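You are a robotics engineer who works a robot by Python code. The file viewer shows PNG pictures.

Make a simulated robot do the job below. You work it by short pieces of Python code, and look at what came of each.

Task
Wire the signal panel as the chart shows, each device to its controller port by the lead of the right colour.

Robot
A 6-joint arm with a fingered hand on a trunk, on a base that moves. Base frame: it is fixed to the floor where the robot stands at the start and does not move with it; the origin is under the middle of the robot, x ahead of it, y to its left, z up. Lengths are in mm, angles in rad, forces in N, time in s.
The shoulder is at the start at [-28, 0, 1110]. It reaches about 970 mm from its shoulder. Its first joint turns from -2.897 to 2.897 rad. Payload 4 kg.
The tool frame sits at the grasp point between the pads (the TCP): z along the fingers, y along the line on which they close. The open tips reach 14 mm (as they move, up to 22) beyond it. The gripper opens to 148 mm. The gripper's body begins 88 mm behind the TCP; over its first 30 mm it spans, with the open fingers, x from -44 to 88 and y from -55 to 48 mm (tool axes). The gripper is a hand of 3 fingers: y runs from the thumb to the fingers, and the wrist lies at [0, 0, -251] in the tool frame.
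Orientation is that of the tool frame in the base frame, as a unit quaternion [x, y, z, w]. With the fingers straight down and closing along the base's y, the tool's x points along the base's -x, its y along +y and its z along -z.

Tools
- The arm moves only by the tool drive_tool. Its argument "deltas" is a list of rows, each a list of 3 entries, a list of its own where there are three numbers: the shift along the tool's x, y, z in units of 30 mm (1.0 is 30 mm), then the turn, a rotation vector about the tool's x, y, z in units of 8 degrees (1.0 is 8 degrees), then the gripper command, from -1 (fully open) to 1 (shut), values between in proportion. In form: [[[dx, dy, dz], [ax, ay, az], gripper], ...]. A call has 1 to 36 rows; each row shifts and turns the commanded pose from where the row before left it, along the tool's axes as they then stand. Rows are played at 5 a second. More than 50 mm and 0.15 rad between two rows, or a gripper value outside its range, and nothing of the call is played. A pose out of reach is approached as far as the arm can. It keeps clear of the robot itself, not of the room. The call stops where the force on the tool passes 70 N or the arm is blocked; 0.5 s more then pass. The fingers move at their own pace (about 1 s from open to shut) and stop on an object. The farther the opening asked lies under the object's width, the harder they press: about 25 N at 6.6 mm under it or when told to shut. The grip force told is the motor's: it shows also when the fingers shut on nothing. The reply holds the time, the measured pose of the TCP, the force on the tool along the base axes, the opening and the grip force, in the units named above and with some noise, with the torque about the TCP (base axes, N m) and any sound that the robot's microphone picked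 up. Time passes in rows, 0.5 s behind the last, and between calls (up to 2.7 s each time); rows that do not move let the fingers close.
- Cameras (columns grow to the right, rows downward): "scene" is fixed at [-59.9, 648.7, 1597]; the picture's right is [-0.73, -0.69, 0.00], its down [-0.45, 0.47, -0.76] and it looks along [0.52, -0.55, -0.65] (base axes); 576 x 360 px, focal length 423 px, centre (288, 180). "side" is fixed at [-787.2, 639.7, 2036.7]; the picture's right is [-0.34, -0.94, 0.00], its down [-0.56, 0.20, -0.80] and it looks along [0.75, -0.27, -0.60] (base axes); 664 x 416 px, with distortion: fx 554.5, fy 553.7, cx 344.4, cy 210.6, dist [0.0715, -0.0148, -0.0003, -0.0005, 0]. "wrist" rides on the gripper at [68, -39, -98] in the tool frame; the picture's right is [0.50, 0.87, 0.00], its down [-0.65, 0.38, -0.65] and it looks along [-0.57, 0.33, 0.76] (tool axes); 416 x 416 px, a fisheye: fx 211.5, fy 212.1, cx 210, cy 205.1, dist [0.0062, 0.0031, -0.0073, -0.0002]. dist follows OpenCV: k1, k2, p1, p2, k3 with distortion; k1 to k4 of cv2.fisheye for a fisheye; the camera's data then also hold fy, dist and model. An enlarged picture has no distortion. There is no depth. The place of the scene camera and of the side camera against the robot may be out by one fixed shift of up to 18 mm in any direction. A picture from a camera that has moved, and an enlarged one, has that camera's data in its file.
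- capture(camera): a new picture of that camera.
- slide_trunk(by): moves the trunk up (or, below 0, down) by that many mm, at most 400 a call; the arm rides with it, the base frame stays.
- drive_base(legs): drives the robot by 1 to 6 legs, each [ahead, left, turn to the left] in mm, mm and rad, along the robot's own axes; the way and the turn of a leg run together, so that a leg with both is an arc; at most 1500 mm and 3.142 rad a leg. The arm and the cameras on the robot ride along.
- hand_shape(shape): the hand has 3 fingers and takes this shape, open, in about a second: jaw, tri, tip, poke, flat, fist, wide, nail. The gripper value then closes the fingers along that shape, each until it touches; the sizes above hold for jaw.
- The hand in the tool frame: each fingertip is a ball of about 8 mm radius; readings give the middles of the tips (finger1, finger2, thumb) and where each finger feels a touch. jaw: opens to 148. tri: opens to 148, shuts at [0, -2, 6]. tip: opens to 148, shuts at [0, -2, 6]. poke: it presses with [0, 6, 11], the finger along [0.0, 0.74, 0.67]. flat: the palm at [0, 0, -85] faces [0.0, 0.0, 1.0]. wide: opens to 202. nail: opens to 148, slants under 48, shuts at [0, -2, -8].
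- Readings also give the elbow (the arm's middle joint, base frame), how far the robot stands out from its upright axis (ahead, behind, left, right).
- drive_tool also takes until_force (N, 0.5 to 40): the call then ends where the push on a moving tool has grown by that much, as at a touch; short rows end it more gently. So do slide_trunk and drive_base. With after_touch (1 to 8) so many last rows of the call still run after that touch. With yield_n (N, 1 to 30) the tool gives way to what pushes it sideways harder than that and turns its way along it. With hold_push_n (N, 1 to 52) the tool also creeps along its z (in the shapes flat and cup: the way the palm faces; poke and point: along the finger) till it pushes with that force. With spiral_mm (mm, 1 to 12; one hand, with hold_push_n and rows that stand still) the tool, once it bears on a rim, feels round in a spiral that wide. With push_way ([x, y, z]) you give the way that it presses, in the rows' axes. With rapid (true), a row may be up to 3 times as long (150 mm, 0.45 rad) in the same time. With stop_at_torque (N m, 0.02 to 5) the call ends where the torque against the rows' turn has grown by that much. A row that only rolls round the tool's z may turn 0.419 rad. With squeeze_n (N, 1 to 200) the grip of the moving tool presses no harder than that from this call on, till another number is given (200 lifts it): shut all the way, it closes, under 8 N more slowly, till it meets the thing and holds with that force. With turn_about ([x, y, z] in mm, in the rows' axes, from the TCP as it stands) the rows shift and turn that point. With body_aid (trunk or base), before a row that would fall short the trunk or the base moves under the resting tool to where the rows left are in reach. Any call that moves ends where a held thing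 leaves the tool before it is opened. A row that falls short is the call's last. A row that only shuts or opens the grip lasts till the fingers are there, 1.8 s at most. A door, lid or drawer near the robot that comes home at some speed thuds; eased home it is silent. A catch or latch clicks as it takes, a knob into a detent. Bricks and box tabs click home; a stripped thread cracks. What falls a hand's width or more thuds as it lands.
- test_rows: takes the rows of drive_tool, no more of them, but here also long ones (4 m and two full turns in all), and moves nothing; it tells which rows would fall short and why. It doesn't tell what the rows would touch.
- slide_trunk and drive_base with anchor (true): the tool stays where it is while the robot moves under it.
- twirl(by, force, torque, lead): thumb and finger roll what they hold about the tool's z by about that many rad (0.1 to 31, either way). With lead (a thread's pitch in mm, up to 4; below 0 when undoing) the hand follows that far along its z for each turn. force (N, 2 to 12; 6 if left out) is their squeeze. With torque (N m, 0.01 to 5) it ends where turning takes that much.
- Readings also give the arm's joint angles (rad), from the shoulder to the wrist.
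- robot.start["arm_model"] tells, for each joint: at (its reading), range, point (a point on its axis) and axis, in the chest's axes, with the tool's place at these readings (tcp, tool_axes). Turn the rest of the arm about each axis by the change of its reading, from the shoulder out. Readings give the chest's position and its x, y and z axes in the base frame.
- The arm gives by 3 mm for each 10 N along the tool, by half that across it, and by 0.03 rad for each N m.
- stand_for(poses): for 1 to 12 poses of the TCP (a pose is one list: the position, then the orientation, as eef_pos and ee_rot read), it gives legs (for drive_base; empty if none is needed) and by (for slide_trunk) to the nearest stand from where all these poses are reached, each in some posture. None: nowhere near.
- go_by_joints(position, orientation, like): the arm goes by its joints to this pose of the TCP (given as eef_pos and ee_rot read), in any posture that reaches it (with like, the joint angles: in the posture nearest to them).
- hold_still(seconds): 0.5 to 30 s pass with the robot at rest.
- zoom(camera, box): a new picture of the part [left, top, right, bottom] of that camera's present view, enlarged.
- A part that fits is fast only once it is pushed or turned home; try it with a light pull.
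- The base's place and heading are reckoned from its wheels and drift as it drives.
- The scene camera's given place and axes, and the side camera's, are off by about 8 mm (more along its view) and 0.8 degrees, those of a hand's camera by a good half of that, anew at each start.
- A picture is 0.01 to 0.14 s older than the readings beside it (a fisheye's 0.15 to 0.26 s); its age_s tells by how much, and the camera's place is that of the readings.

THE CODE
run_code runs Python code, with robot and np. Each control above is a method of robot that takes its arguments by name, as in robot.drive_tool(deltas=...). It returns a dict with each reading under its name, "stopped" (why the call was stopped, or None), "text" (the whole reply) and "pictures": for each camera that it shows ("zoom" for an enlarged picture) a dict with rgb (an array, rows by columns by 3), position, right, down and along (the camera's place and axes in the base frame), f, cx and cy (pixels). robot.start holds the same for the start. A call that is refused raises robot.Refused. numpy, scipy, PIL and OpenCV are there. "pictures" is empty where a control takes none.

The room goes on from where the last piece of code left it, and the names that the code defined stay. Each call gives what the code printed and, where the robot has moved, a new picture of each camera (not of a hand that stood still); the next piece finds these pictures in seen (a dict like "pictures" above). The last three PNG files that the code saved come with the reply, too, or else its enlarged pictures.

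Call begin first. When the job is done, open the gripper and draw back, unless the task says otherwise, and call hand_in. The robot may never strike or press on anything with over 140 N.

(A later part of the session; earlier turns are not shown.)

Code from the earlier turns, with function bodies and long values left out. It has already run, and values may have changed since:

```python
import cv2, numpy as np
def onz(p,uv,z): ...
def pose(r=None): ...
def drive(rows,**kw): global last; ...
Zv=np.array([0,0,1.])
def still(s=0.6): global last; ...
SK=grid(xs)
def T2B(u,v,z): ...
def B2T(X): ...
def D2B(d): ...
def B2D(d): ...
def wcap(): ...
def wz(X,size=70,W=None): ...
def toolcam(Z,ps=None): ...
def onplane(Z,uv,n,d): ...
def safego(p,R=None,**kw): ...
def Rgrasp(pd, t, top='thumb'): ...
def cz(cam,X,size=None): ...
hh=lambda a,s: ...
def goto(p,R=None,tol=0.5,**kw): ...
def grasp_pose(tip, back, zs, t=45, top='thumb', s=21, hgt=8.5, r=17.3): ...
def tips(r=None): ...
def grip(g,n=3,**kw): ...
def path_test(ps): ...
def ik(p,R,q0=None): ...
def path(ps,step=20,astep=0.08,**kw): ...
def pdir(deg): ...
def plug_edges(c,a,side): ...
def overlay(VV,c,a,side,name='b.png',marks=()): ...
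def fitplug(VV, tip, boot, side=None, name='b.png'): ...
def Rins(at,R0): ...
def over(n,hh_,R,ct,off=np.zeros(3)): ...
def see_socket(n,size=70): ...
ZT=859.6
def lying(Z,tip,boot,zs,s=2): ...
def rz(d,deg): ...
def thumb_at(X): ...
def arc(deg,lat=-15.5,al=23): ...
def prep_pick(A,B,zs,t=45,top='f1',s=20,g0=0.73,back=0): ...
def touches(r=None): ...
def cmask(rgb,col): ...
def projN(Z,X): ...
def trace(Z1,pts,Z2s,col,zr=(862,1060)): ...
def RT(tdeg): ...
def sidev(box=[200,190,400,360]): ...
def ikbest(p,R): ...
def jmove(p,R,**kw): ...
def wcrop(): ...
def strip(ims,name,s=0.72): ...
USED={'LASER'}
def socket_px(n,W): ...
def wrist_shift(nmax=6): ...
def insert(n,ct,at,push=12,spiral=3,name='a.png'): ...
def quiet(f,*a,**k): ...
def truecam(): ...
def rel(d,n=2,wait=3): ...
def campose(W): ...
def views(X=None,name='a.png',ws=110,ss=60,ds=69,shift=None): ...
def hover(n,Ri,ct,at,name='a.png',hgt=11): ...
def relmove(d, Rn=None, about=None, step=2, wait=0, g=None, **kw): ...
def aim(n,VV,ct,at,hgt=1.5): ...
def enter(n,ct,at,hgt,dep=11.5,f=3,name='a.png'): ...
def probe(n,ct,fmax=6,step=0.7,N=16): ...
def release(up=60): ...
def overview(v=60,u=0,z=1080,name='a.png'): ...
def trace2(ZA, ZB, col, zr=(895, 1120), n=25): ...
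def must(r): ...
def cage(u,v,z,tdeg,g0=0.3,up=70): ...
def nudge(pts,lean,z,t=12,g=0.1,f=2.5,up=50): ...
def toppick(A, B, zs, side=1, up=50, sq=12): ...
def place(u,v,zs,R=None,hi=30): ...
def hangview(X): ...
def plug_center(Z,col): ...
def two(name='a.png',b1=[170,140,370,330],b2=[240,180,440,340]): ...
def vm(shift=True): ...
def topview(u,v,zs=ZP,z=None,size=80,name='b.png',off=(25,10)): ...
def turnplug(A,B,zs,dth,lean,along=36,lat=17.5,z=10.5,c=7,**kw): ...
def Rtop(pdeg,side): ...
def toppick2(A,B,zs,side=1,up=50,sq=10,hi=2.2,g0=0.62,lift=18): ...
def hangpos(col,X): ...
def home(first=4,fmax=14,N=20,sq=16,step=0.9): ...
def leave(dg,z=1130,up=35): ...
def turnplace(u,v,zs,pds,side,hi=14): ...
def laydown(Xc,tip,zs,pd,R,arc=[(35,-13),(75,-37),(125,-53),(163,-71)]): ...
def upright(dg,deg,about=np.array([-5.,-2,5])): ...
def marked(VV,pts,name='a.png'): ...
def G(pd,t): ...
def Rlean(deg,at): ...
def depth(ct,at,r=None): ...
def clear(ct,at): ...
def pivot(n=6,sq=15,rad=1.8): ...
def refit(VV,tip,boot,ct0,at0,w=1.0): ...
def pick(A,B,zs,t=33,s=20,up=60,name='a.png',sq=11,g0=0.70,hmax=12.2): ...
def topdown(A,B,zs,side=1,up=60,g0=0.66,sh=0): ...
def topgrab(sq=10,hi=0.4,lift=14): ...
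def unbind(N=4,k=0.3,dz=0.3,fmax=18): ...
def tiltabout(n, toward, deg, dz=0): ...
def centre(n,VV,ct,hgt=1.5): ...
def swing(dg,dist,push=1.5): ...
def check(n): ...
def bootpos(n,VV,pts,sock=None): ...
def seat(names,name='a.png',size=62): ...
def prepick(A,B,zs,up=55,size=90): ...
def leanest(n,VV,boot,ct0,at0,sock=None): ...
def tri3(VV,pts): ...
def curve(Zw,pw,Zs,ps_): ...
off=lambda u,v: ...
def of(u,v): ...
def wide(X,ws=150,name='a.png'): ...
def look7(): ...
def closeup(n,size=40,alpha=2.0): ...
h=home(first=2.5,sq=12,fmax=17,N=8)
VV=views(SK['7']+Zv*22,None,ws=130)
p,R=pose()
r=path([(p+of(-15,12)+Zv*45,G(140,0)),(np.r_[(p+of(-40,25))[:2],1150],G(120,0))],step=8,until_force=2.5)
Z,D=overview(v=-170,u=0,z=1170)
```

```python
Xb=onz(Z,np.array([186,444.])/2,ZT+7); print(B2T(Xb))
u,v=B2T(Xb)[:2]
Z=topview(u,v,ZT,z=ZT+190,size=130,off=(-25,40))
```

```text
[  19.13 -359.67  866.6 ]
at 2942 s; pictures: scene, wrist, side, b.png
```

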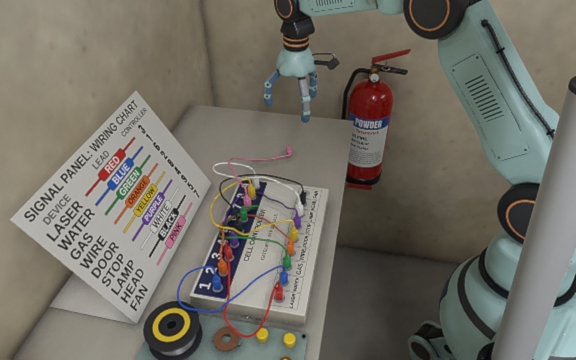

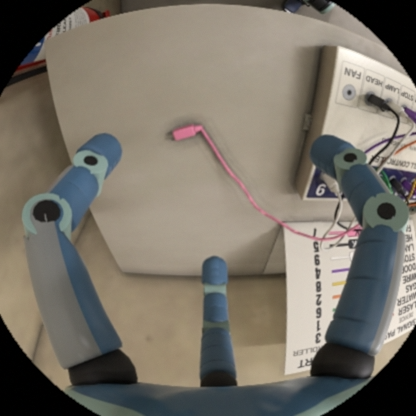

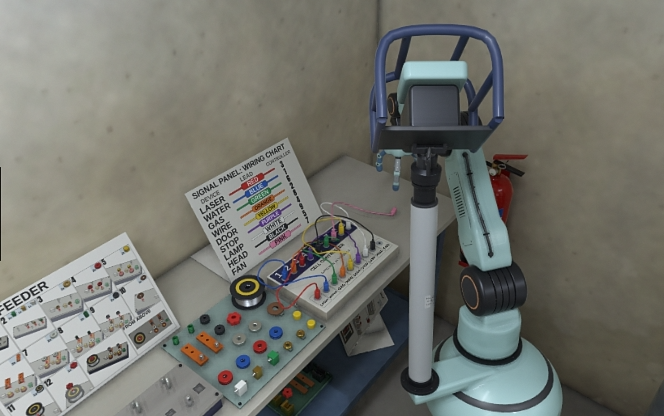

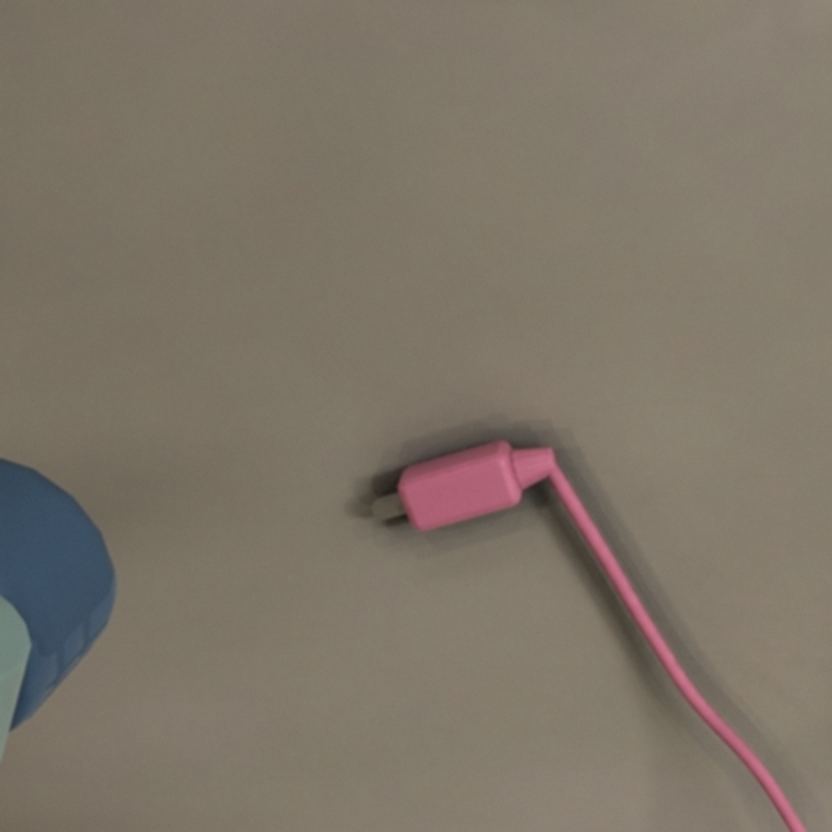

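```python
A,B=lying(Z,(371,511),(555,459),ZT)
TOP='thumb'
Z=prepick(A,B,ZT,up=60)
```

```text
tip [  24.54 -381.79  866.4 ] boot [  10.75 -333.36  866.4 ] len 50.4 dir -74.1
marks [array([199., 274.]), array([577., 608.])]
at 2947 s; pictures: scene, wrist, side, b.png
```

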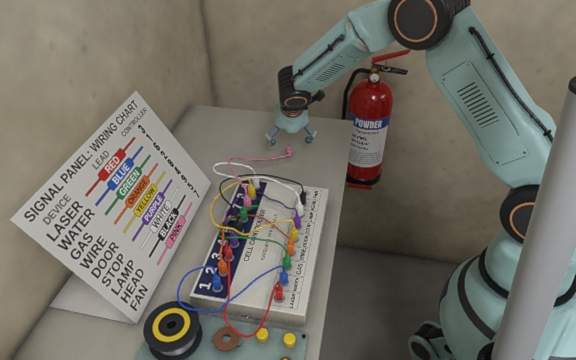

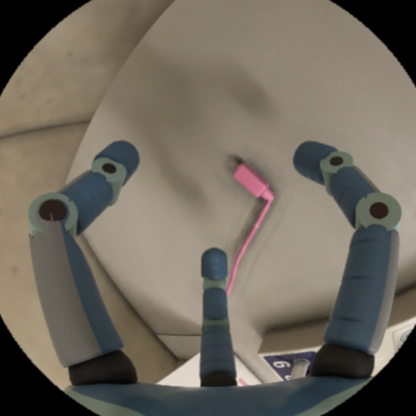

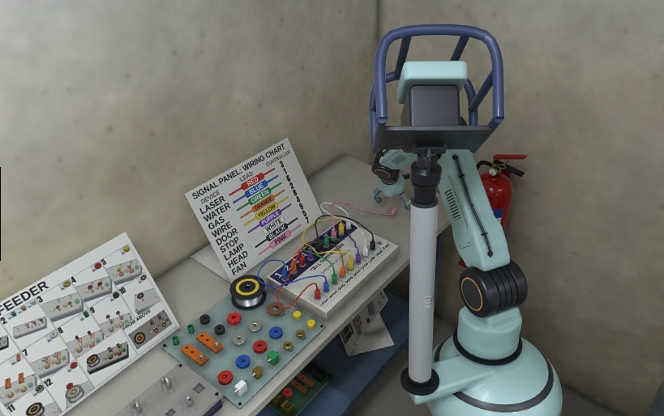

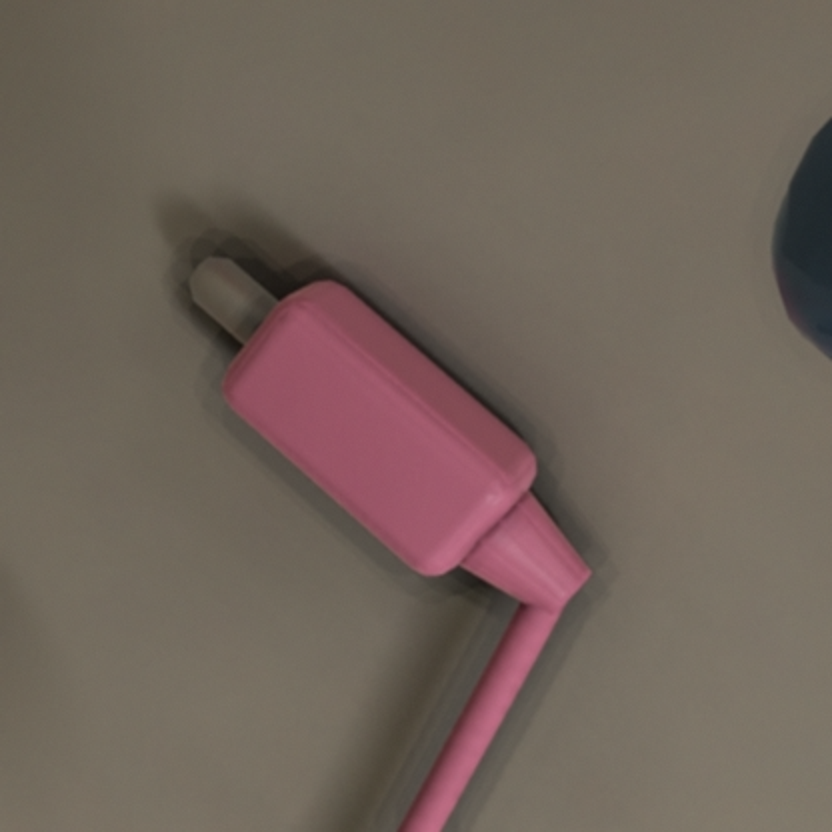

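```python
A,B=lying(Z,(197,268),(572,594),ZT)
pick(A,B,ZT,t=33,s=20.5,sq=11,up=50)
r=grip(1.0,5,squeeze_n=11); print(r['grasp_force'],r.get('touch'))
```

```text
tip [  24.36 -382.41  866.4 ] boot [  10.39 -334.76  866.4 ] len 49.7 dir -73.7
ik [-0.08  0.66  0.    1.69 -1.1   0.46 -1.38] 0.0
STOPPED: stopped in row 12: the force on the tool changed by as much as was asked; the commanded pose now lies on the row's line, as far along as the tool got
down [10.37 10.67 26.28] [array([   3.8, -358. ,  860.4]), None, None] [-0.2, 0.8, -0.1]
pinch 4.1 [np.float64(11.6), np.float64(12.4), np.float64(14.7)]
held 10.7 [[11.9, 5.9, 4.9], [-12.8, 6.0, 6.1], [-0.1, -7.0, 4.5]] [[6.8, 5.1, 5.9], [-6.8, 6.1, 6.9], [1.3, -3.1, 8.9]]
1.0 w 8.8 F 10.8 tips [[11.9, 5.9, 4.9], [-12.7, 5.2, 4.9], [0.0, -6.2, 4.1]] touch [[7.3, 5.6, 5.3], [-7.6, 6.0, 6.3], [-0.2, -3.3, 9.3]] wf [0.08, 0.15, -0.1]
10.8 [[7.3, 5.6, 5.3], [-7.6, 6.0, 6.3], [-0.2, -3.3, 9.3]]
at 2961 s; pictures: scene, wrist, side, a.png
```

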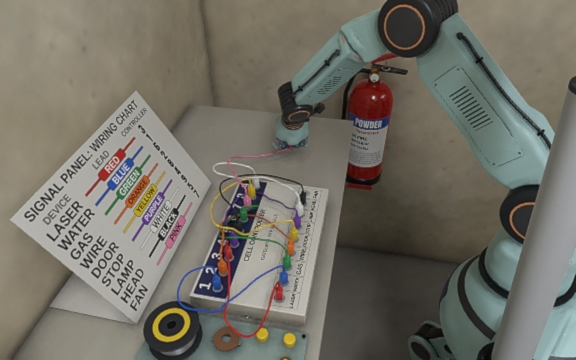

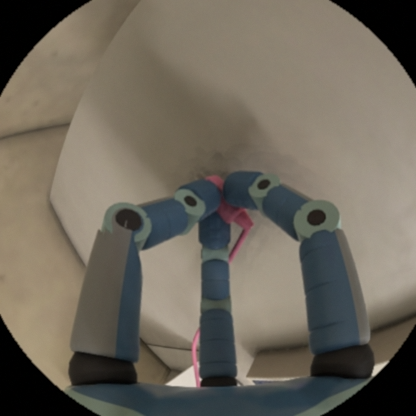

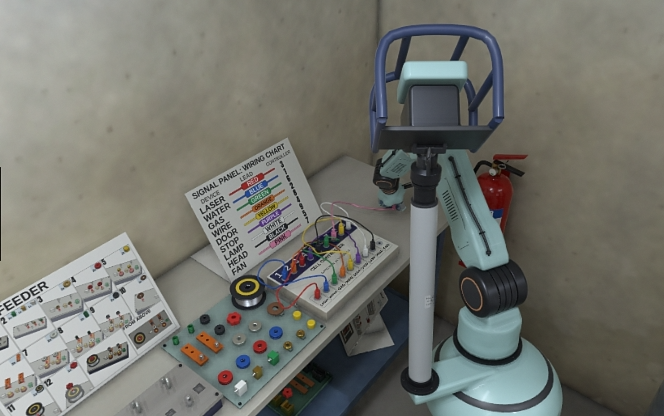

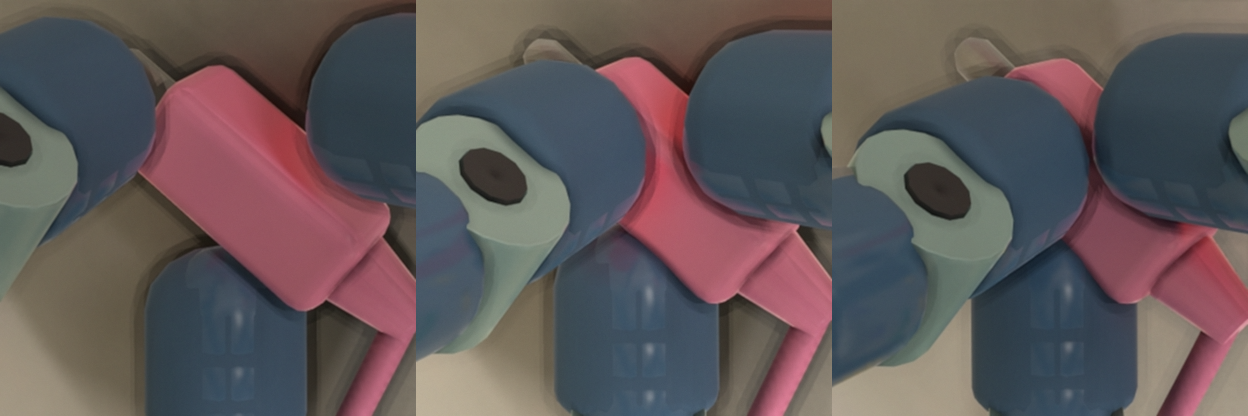

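```python
print(B2T(pose()[0]))
PP=[(T2B(5,-335,950),G(-82,22)),(T2B(-25,-280,990),G(-98,8)),(T2B(-55,-215,995),G(-112,0))]
r=must(path(PP,step=7,astep=0.06,until_force=2.5)); print(B2T(r['eef_pos']),r['grasp_force'],r.get('touch'),r.get('heard'))
still(0.8); VV=vm()
```

```text
[  16.12 -356.74  900.8 ]
[ -54.48 -216.42  997.  ] 11.0 [[7.1, 6.5, 6.1], [-6.9, 6.3, 6.6], [0.3, -2.1, 9.7]] None
wrist shift [ 0.75 -1.15 -0.21] ['FAN'] res 0.01
marks [[[323, 202], [132, 512]], [[905, 426], [813, 109]], [[1493, 399], [1486, 142]]]
at 2970 s; pictures: scene, wrist, side, a.png
```

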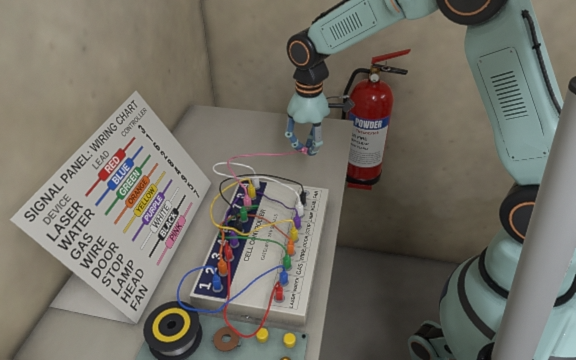

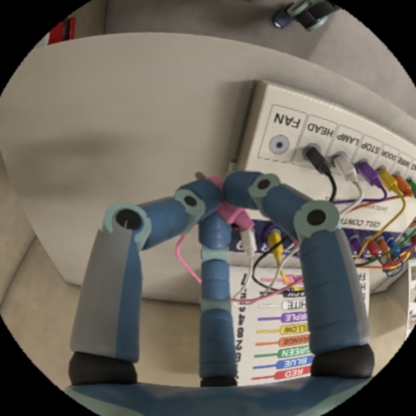

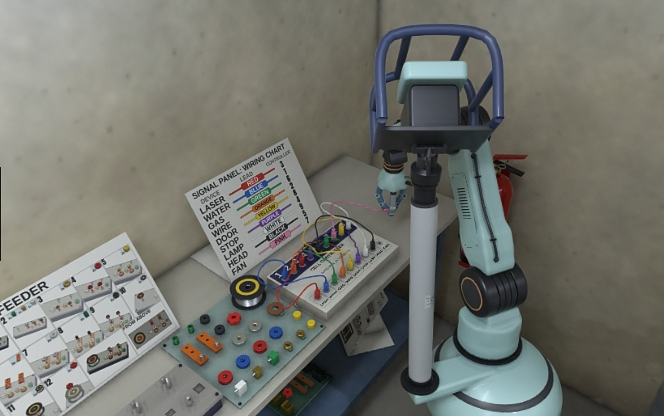

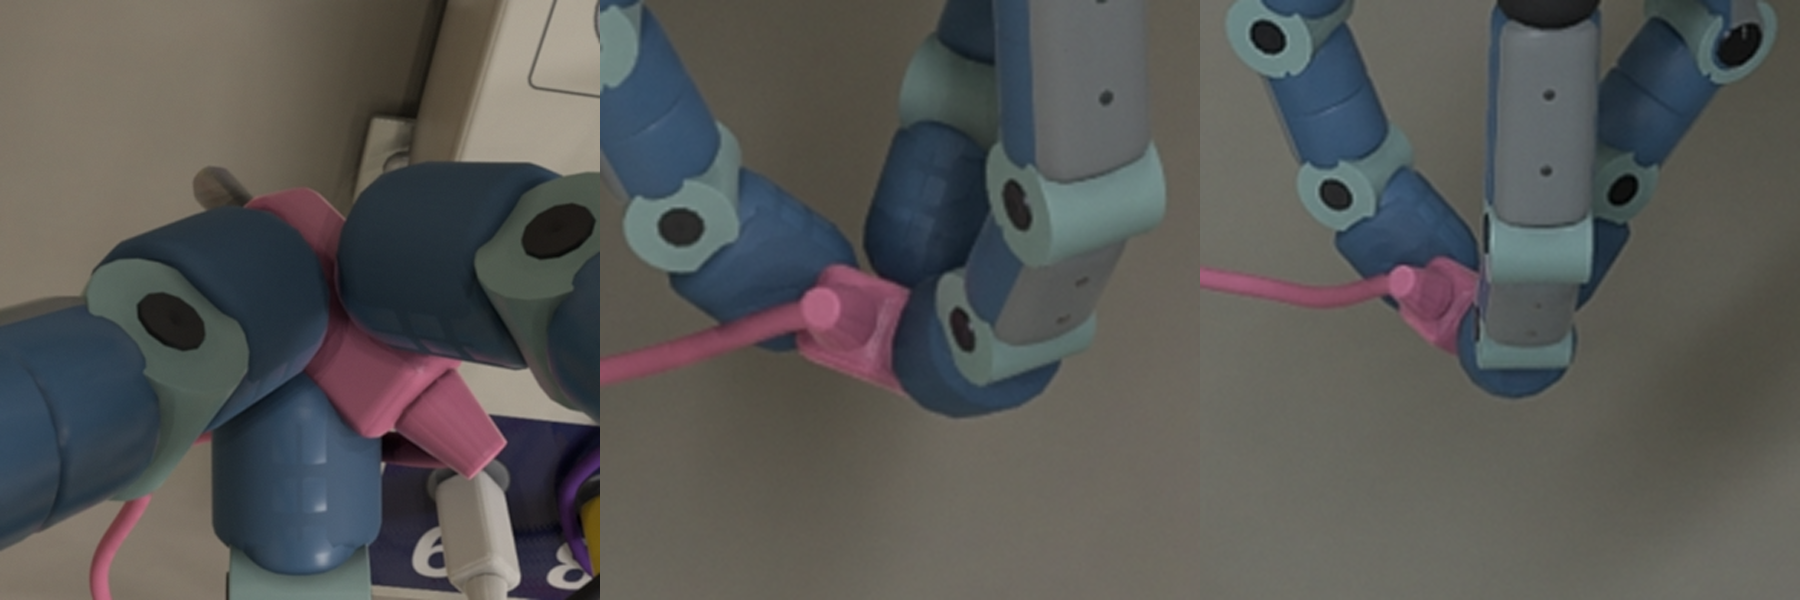

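```python
ct,at=fitplug(VV,[(214,186)],[(490,460),(822,305),(1403,281)],name=None)
for dg in (-100,-110,-120):
    Ri=G(dg,-26); p=over('FAN',0,Ri,ct); print(dg,ikbest(p,Ri),B2D(Ri@at))
```

```text
tip(tool) [ -1.1  -11.29  27.2 ] axis(tool) [-0.05 -0.74  0.67] alpha 47.9 | tip(table) [ -59.31 -228.81  969.1 ] axis [-0.23 -0.7  -0.67] res 0.29
-100 (array([ 0.04,  0.47,  0.  ,  1.81,  0.51,  0.98, -2.35]), np.float64(0.0)) [-0.02 -0.37 -0.93]
-110 (array([ 0.06,  0.43,  0.  ,  1.88,  0.58,  0.9 , -2.26]), np.float64(0.0)) [-0.08 -0.36 -0.93]
-120 (array([ 0.06,  0.4 ,  0.  ,  1.95,  0.66,  0.81, -2.18]), np.float64(0.0)) [-0.14 -0.34 -0.93]
at 2970 s; pictures: none, as the robot has not moved
```

```python
dg=-112; Ri=G(dg,-28)
PP=[(over('FAN',55,G(dg,-15),ct,of(0,-35)),G(dg,-15)),(over('FAN',35,Ri,ct,of(0,-8)),Ri),(over('FAN',20,Ri,ct),Ri)]
r=must(path(PP,step=6,astep=0.05,until_force=2.2)); print(r['grasp_force'],r.get('touch'),r.get('heard'))
VV=hover('FAN',Ri,ct,at,hgt=8)
```

```text
10.8 [[5.6, 4.6, 5.3], [-7.3, 5.1, 5.4], [0.0, -1.3, 7.9]] None
wrist shift [ 0.19 -0.59 -0.14] ['FAN'] res 0.0
grip 10.8 [[5.6, 5.6, 4.6], [-7.9, 5.4, 5.7], [-0.5, -1.9, 8.2]] tip-socket [-0.36 -2.84 10.42] axis [-0.08 -0.34 -0.94]
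marks [[[222, 197], [472, 446]], [[898, 400], [858, 234]], [[1504, 381], [1446, 228]]]
at 2975 s; pictures: scene, wrist, side, a.png
```

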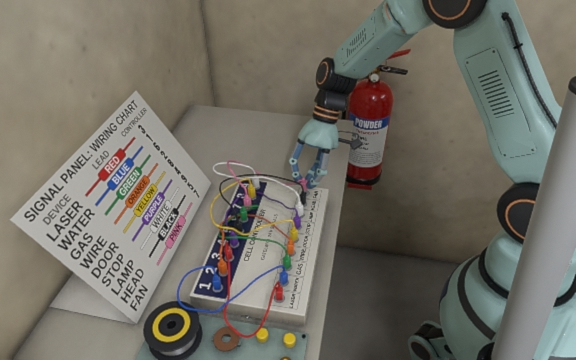

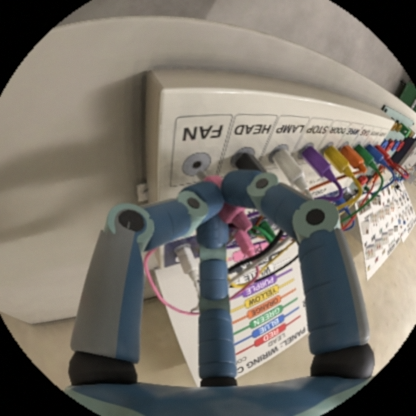

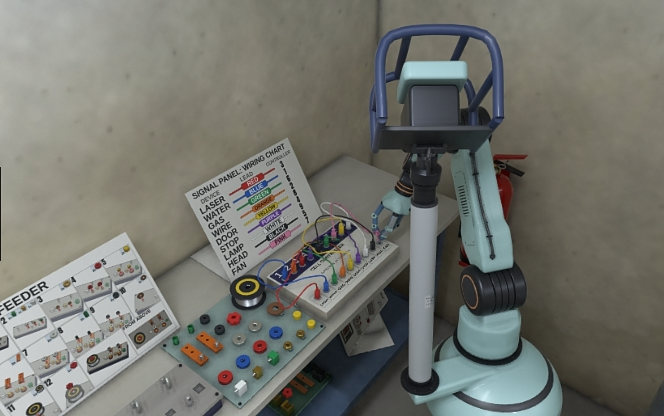

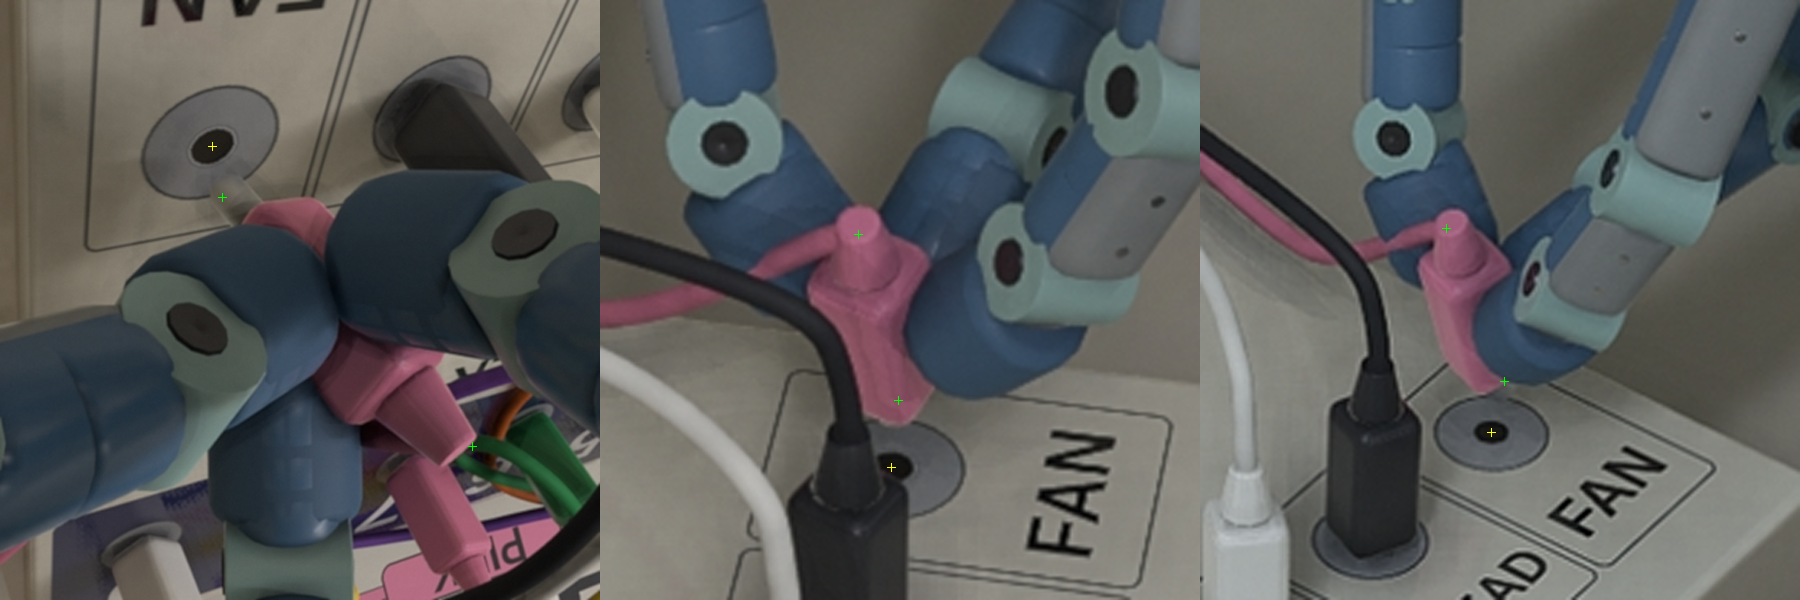

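```python
ct,at=fitplug(VV,[(229,194),(1498,386)],[(460,449),(862,222),(1453,221)],name=None)
hg=centre('FAN',VV,ct); print(hg)
VV=enter('FAN',ct,at,hg,dep=6,f=2.5)
```

```text
tip(tool) [ -1.01 -10.4   28.65] axis(tool) [-0.04 -0.69  0.73] alpha 43.5 | tip(table) [ -62.74 -154.34  908.93] axis [-0.07 -0.27 -0.96] res 0.42
wrist shift [ 0.95 -1.11  0.31] ['FAN'] res 0.01
tip-socket [0.18 0.29 4.13]
1.6256734264827628
STOPPED: stopped in row 8: the force on the tool changed by as much as was asked; the commanded pose now lies on the row's line, as far along as the tool got
wrist shift [0. 0. 0.] [] res None
tip-socket [0.41 1.82 0.93] force [-0.22 -0.2   0.  ] None None 10.4 [[5.5, 5.4, 5.0], [-7.5, 5.0, 6.5], [-0.1, -1.2, 8.3]]
at 2979 s; pictures: scene, wrist, side, a.png
```

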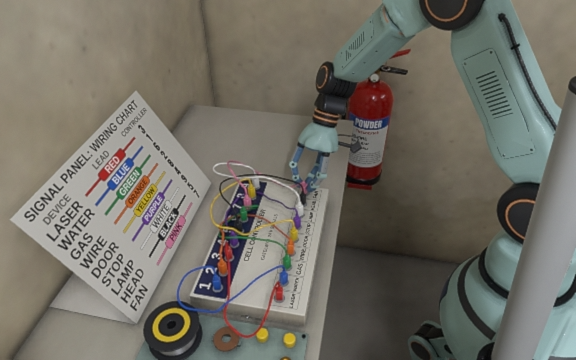

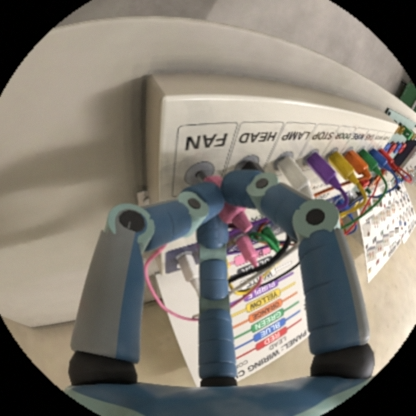

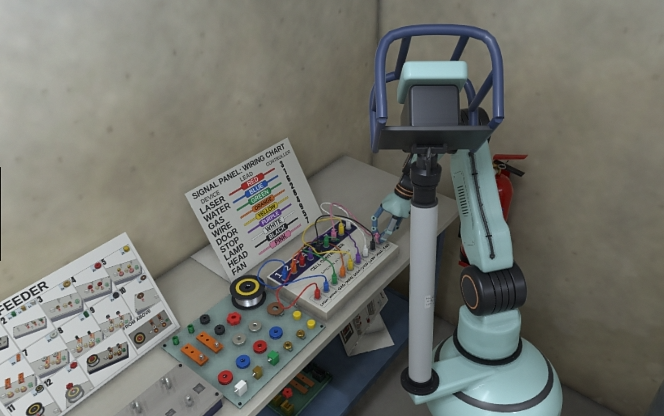

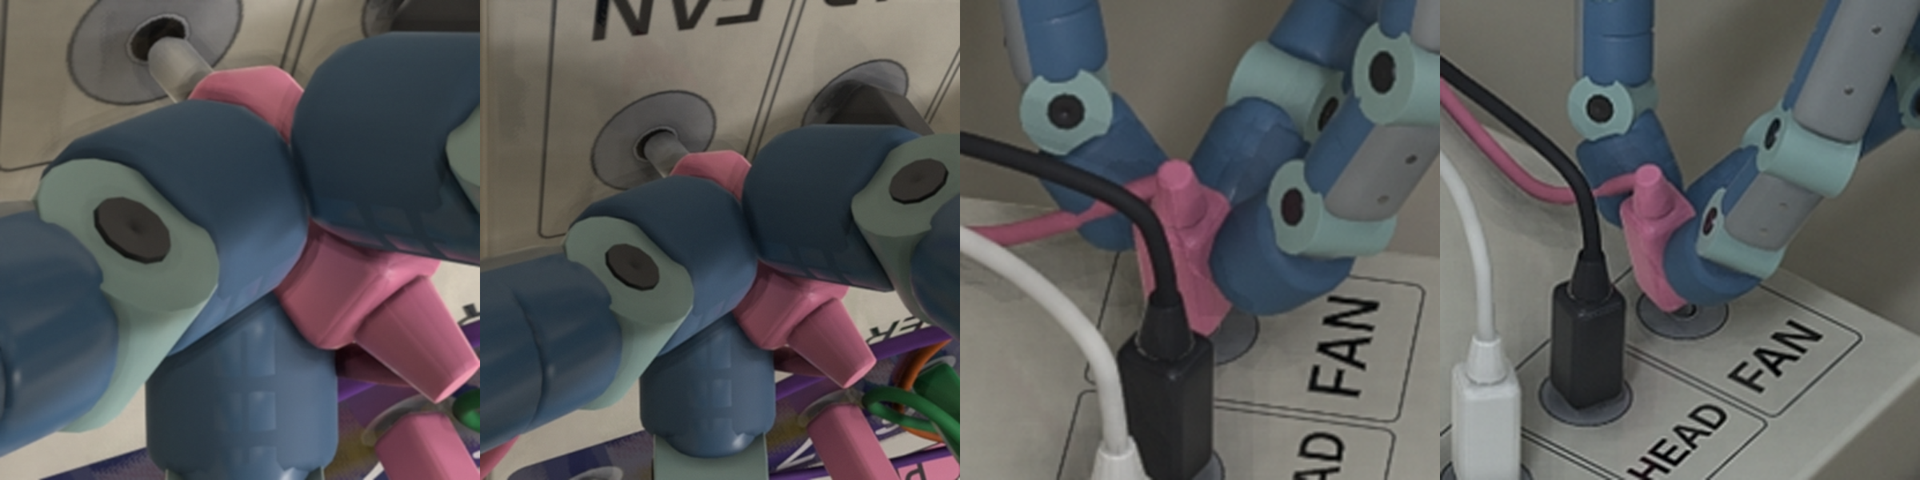

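```python
swing(-106,7.0,push=1.8)
VV=check('FAN')
```

```text
push [ 0.26 -0.41  2.38]
0 [ 0.4 -2.2 -0.5] [0.76 0.58 3.64] None 11.4
1 [-0.4 -1.2  1. ] [0.99 0.59 2.63] None 10.7
2 [-1.6 -3.8 -0.7] [0.88 0.98 2.81] None 11.1
3 [-1.5 -5.8 -1.4] [0.13 1.11 2.37] None 11.0
4 [-2.2 -7.  -1.3] [0.29 1.43 2.28] None 11.2
wrist shift [0. 0. 0.] [] res None
at 2984 s; pictures: scene, wrist, side, a.png
```

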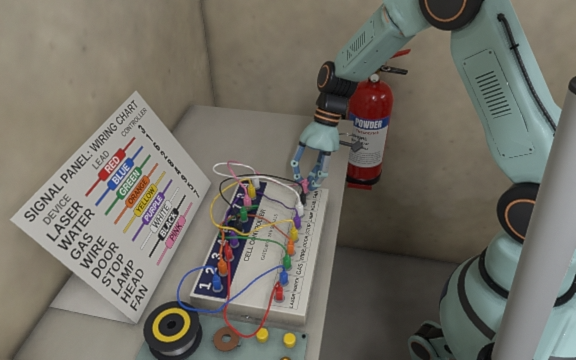

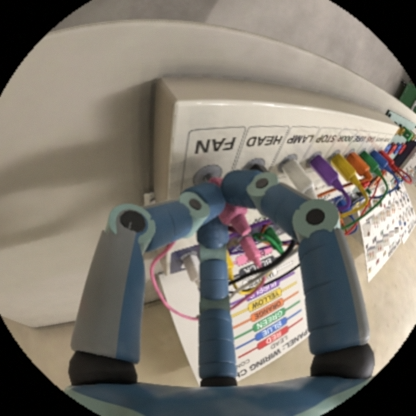

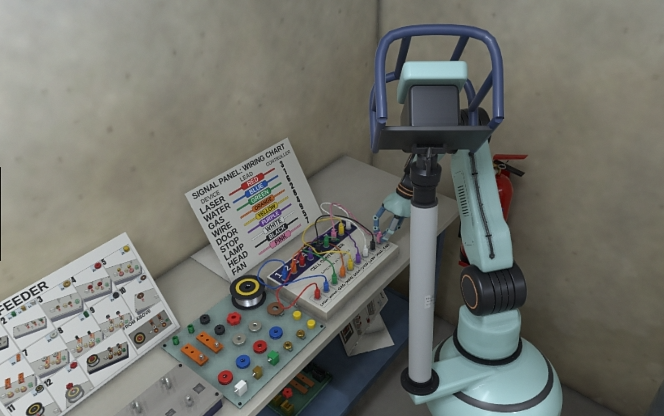

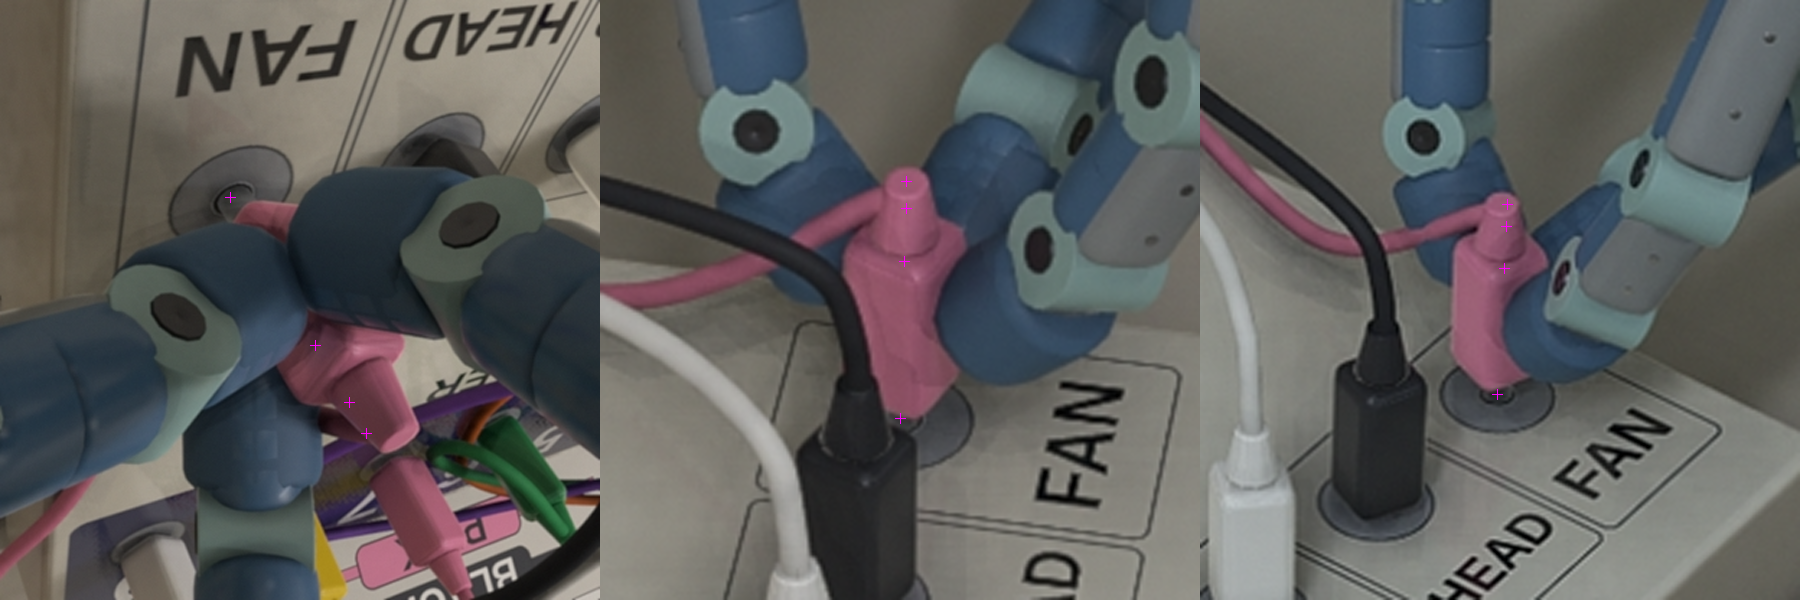

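```python
d=bootpos('FAN',VV,[(399,437),(906,181),(1501,205)],sock=(234,199))
```

```text
boot-socket [-0.55  2.84 46.97] tilt 3.4 toward 101.0 [0.43, 0.42, 0.05]
at 2984 s; pictures: none, as the robot has not moved
```

```python
r=relmove(pdir(-85)*0.7,wait=2); print(B2D(np.array(r['mean force'])))
h=home(first=4,sq=15,fmax=14); print(h)
VV=check('FAN')
```

```text
[-0.27  1.76  2.38]
first -2.9 [0.18 1.14 6.15] None 15.2 [[7.0, 3.9, 5.2], [-6.9, 5.1, 4.8], [0.0, 3.6, 5.2]]
0 -2.9 [0.43 0.66 8.3 ] None 14.8 [[6.2, 3.6, 5.2], [-6.6, 4.5, 5.4], [0.1, 3.8, 4.8]]
1 -4.6 [-0.09  0.31  8.16] None 14.9 [[7.3, 4.2, 4.9], [-6.7, 5.2, 4.4], [-0.5, 2.4, 5.2]]
2 -4.6 [-0.09  0.72  8.09] None 14.7 [[7.1, 3.8, 4.9], [-7.8, 4.5, 5.4], [-0.4, 3.2, 5.5]]
3 -3.9 [-0.96  0.26 10.31] None 14.9 [[6.9, 4.1, 4.3], [-6.8, 5.4, 4.0], [0.2, 3.0, 5.4]]
4 -5.4 [-0.55  0.17 11.07] None 15.0 [[7.4, 3.5, 5.3], [-7.0, 5.3, 5.5], [-0.1, 2.5, 3.6]]
5 -8.1 [ 0.45 -0.84  9.2 ] None 15.4 [[7.1, 3.6, 6.0], [-6.7, 5.4, 5.3], [0.0, 3.3, 3.4]]
6 -7.7 [-0.1   0.28  9.2 ] snap 14.9 [[6.6, 4.0, 5.4], [-6.9, 4.8, 5.0], [-0.6, 3.2, 4.3]]
snap
wrist shift [0. 0. 0.] [] res None
at 2991 s; pictures: scene, wrist, side, a.png
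```

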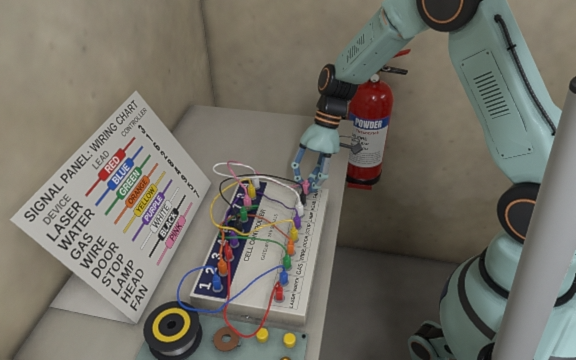

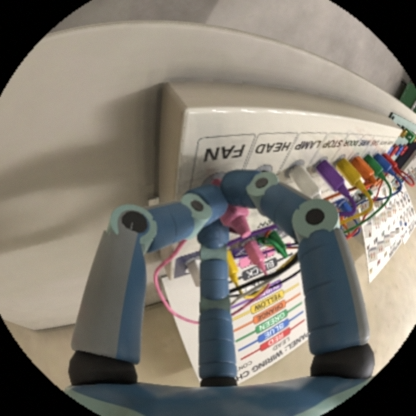

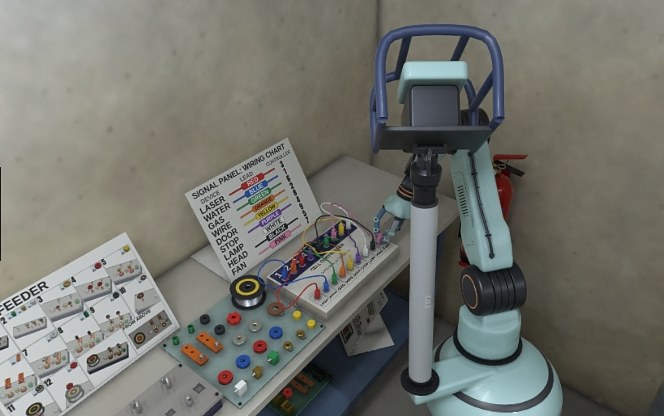

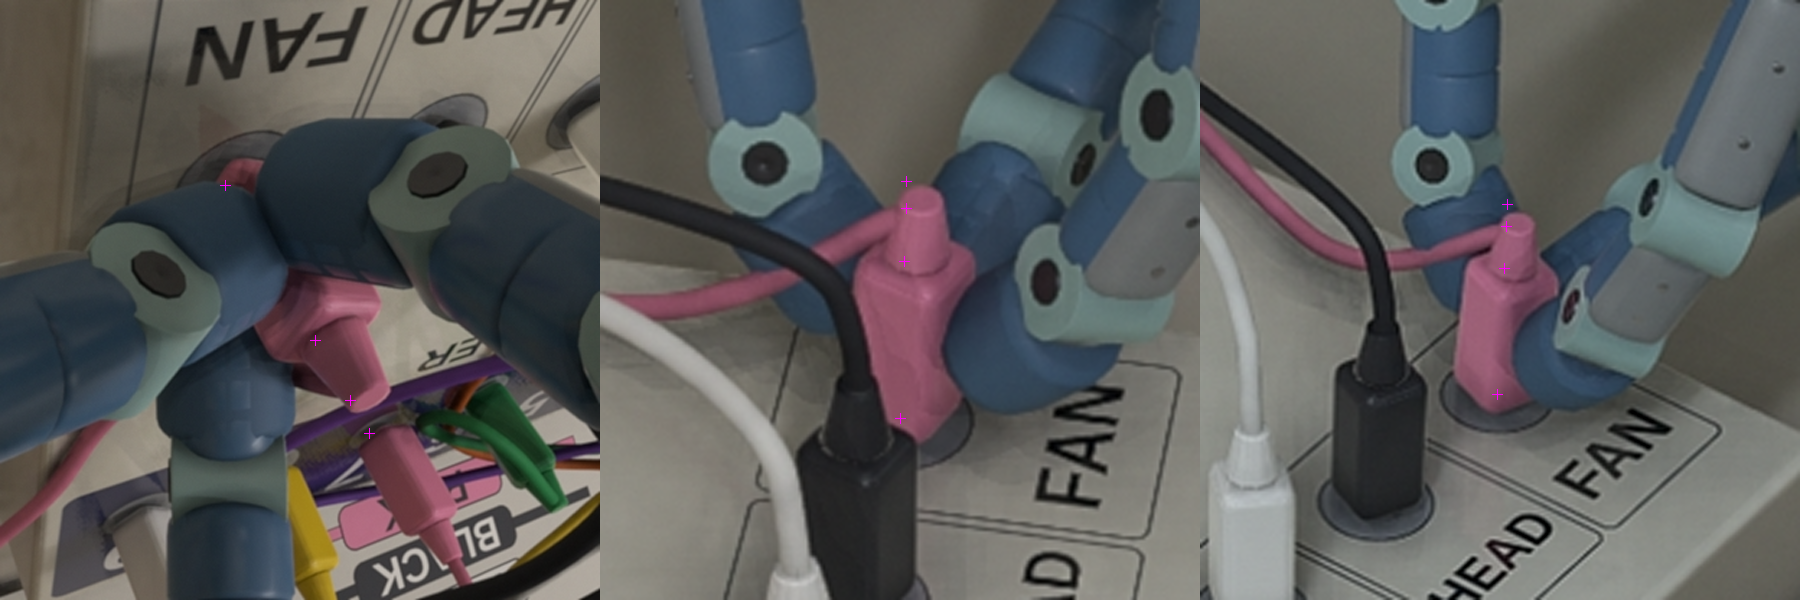

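```python
USED.add('FAN'); leave(dg,z=1150)
Z,D=overview(v=-60,u=0,z=1170)
```

```text
eased [0.04, -0.04, 2.98] None
0.0 [[16.6, 9.5, 5.9], [-17.6, 10.0, 5.7], [0.1, -18.1, 6.7]] [None, None, [0.9, -18.5, 14.8]] [0.22, 0.1, 2.24] None
None None
None None
None None
at 3010 s; pictures: scene, wrist, side, a.png
```

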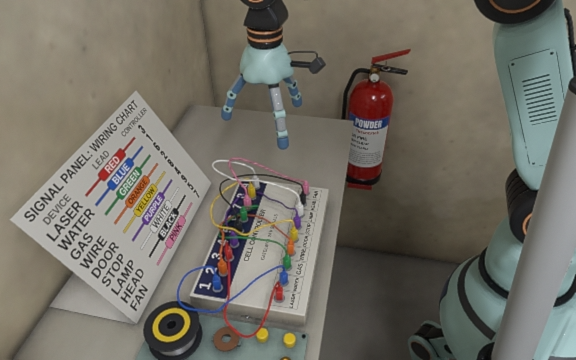

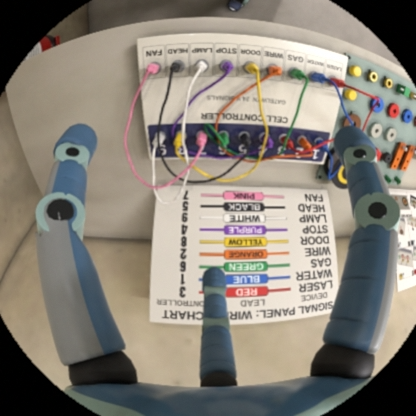

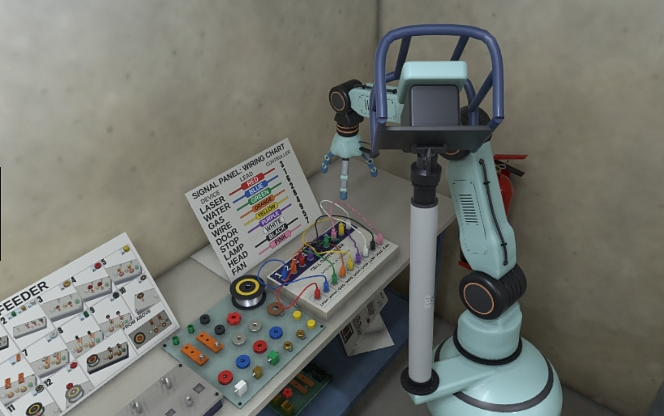

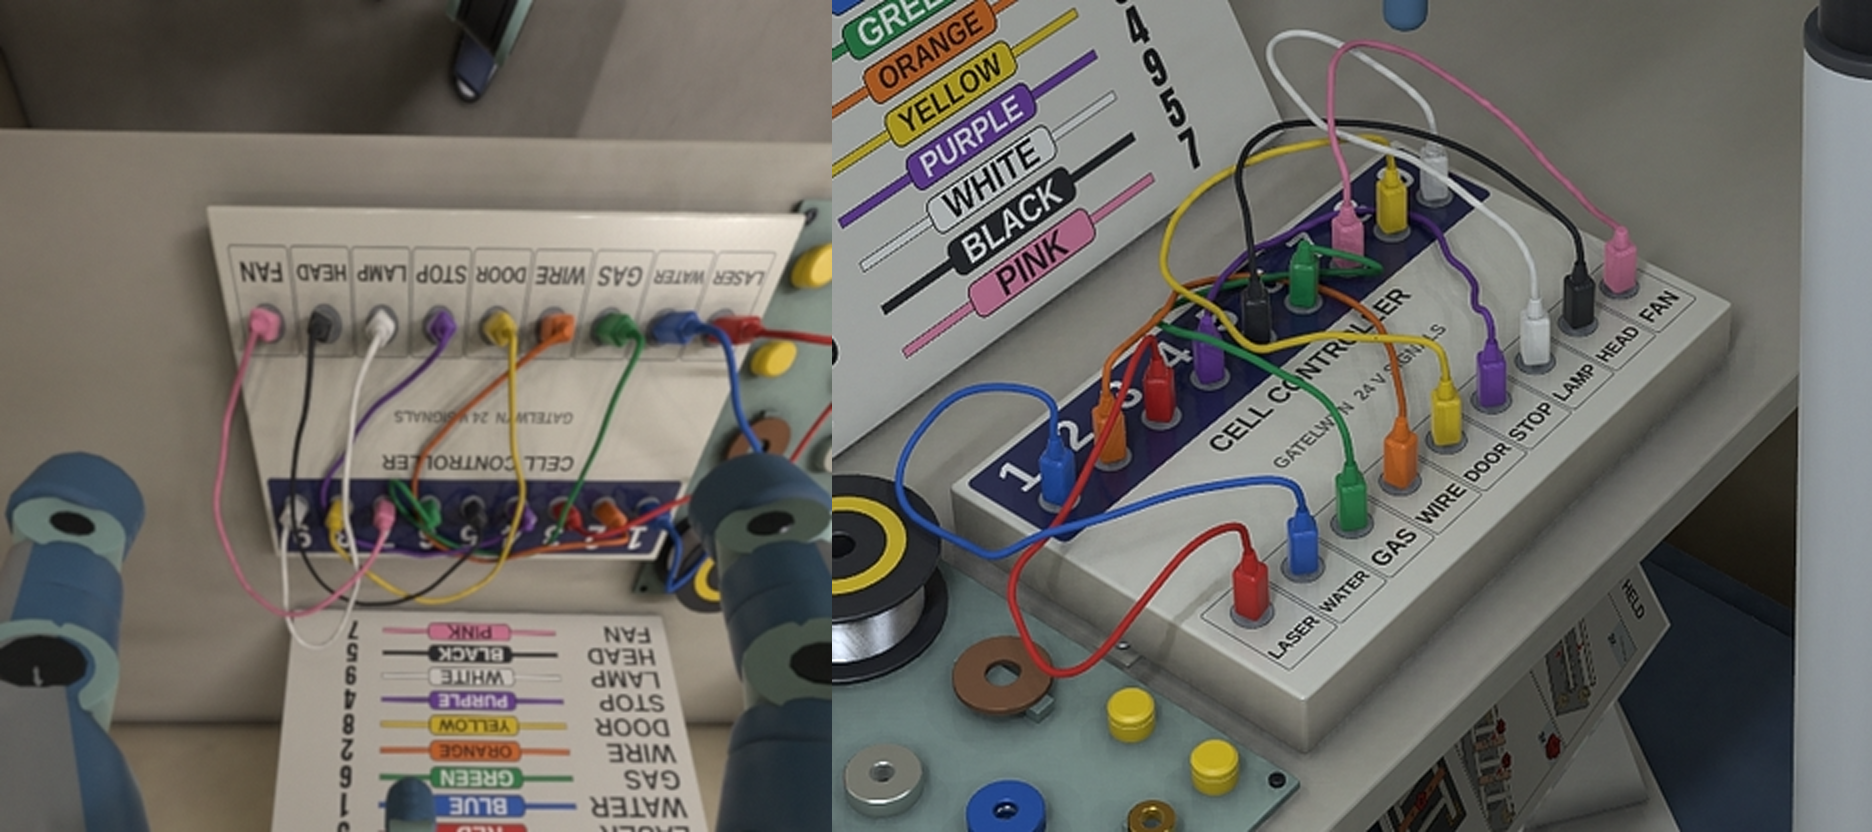

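```python
seat(['LASER','WATER','GAS','WIRE','DOOR','STOP'],'a.png')
seat(['LAMP','HEAD','FAN','1','2','3'],'b.png')
seat(['4','5','6','7','8','9'],'c.png')
```

```text
at 3010 s; pictures: a.png, b.png, c.png
```

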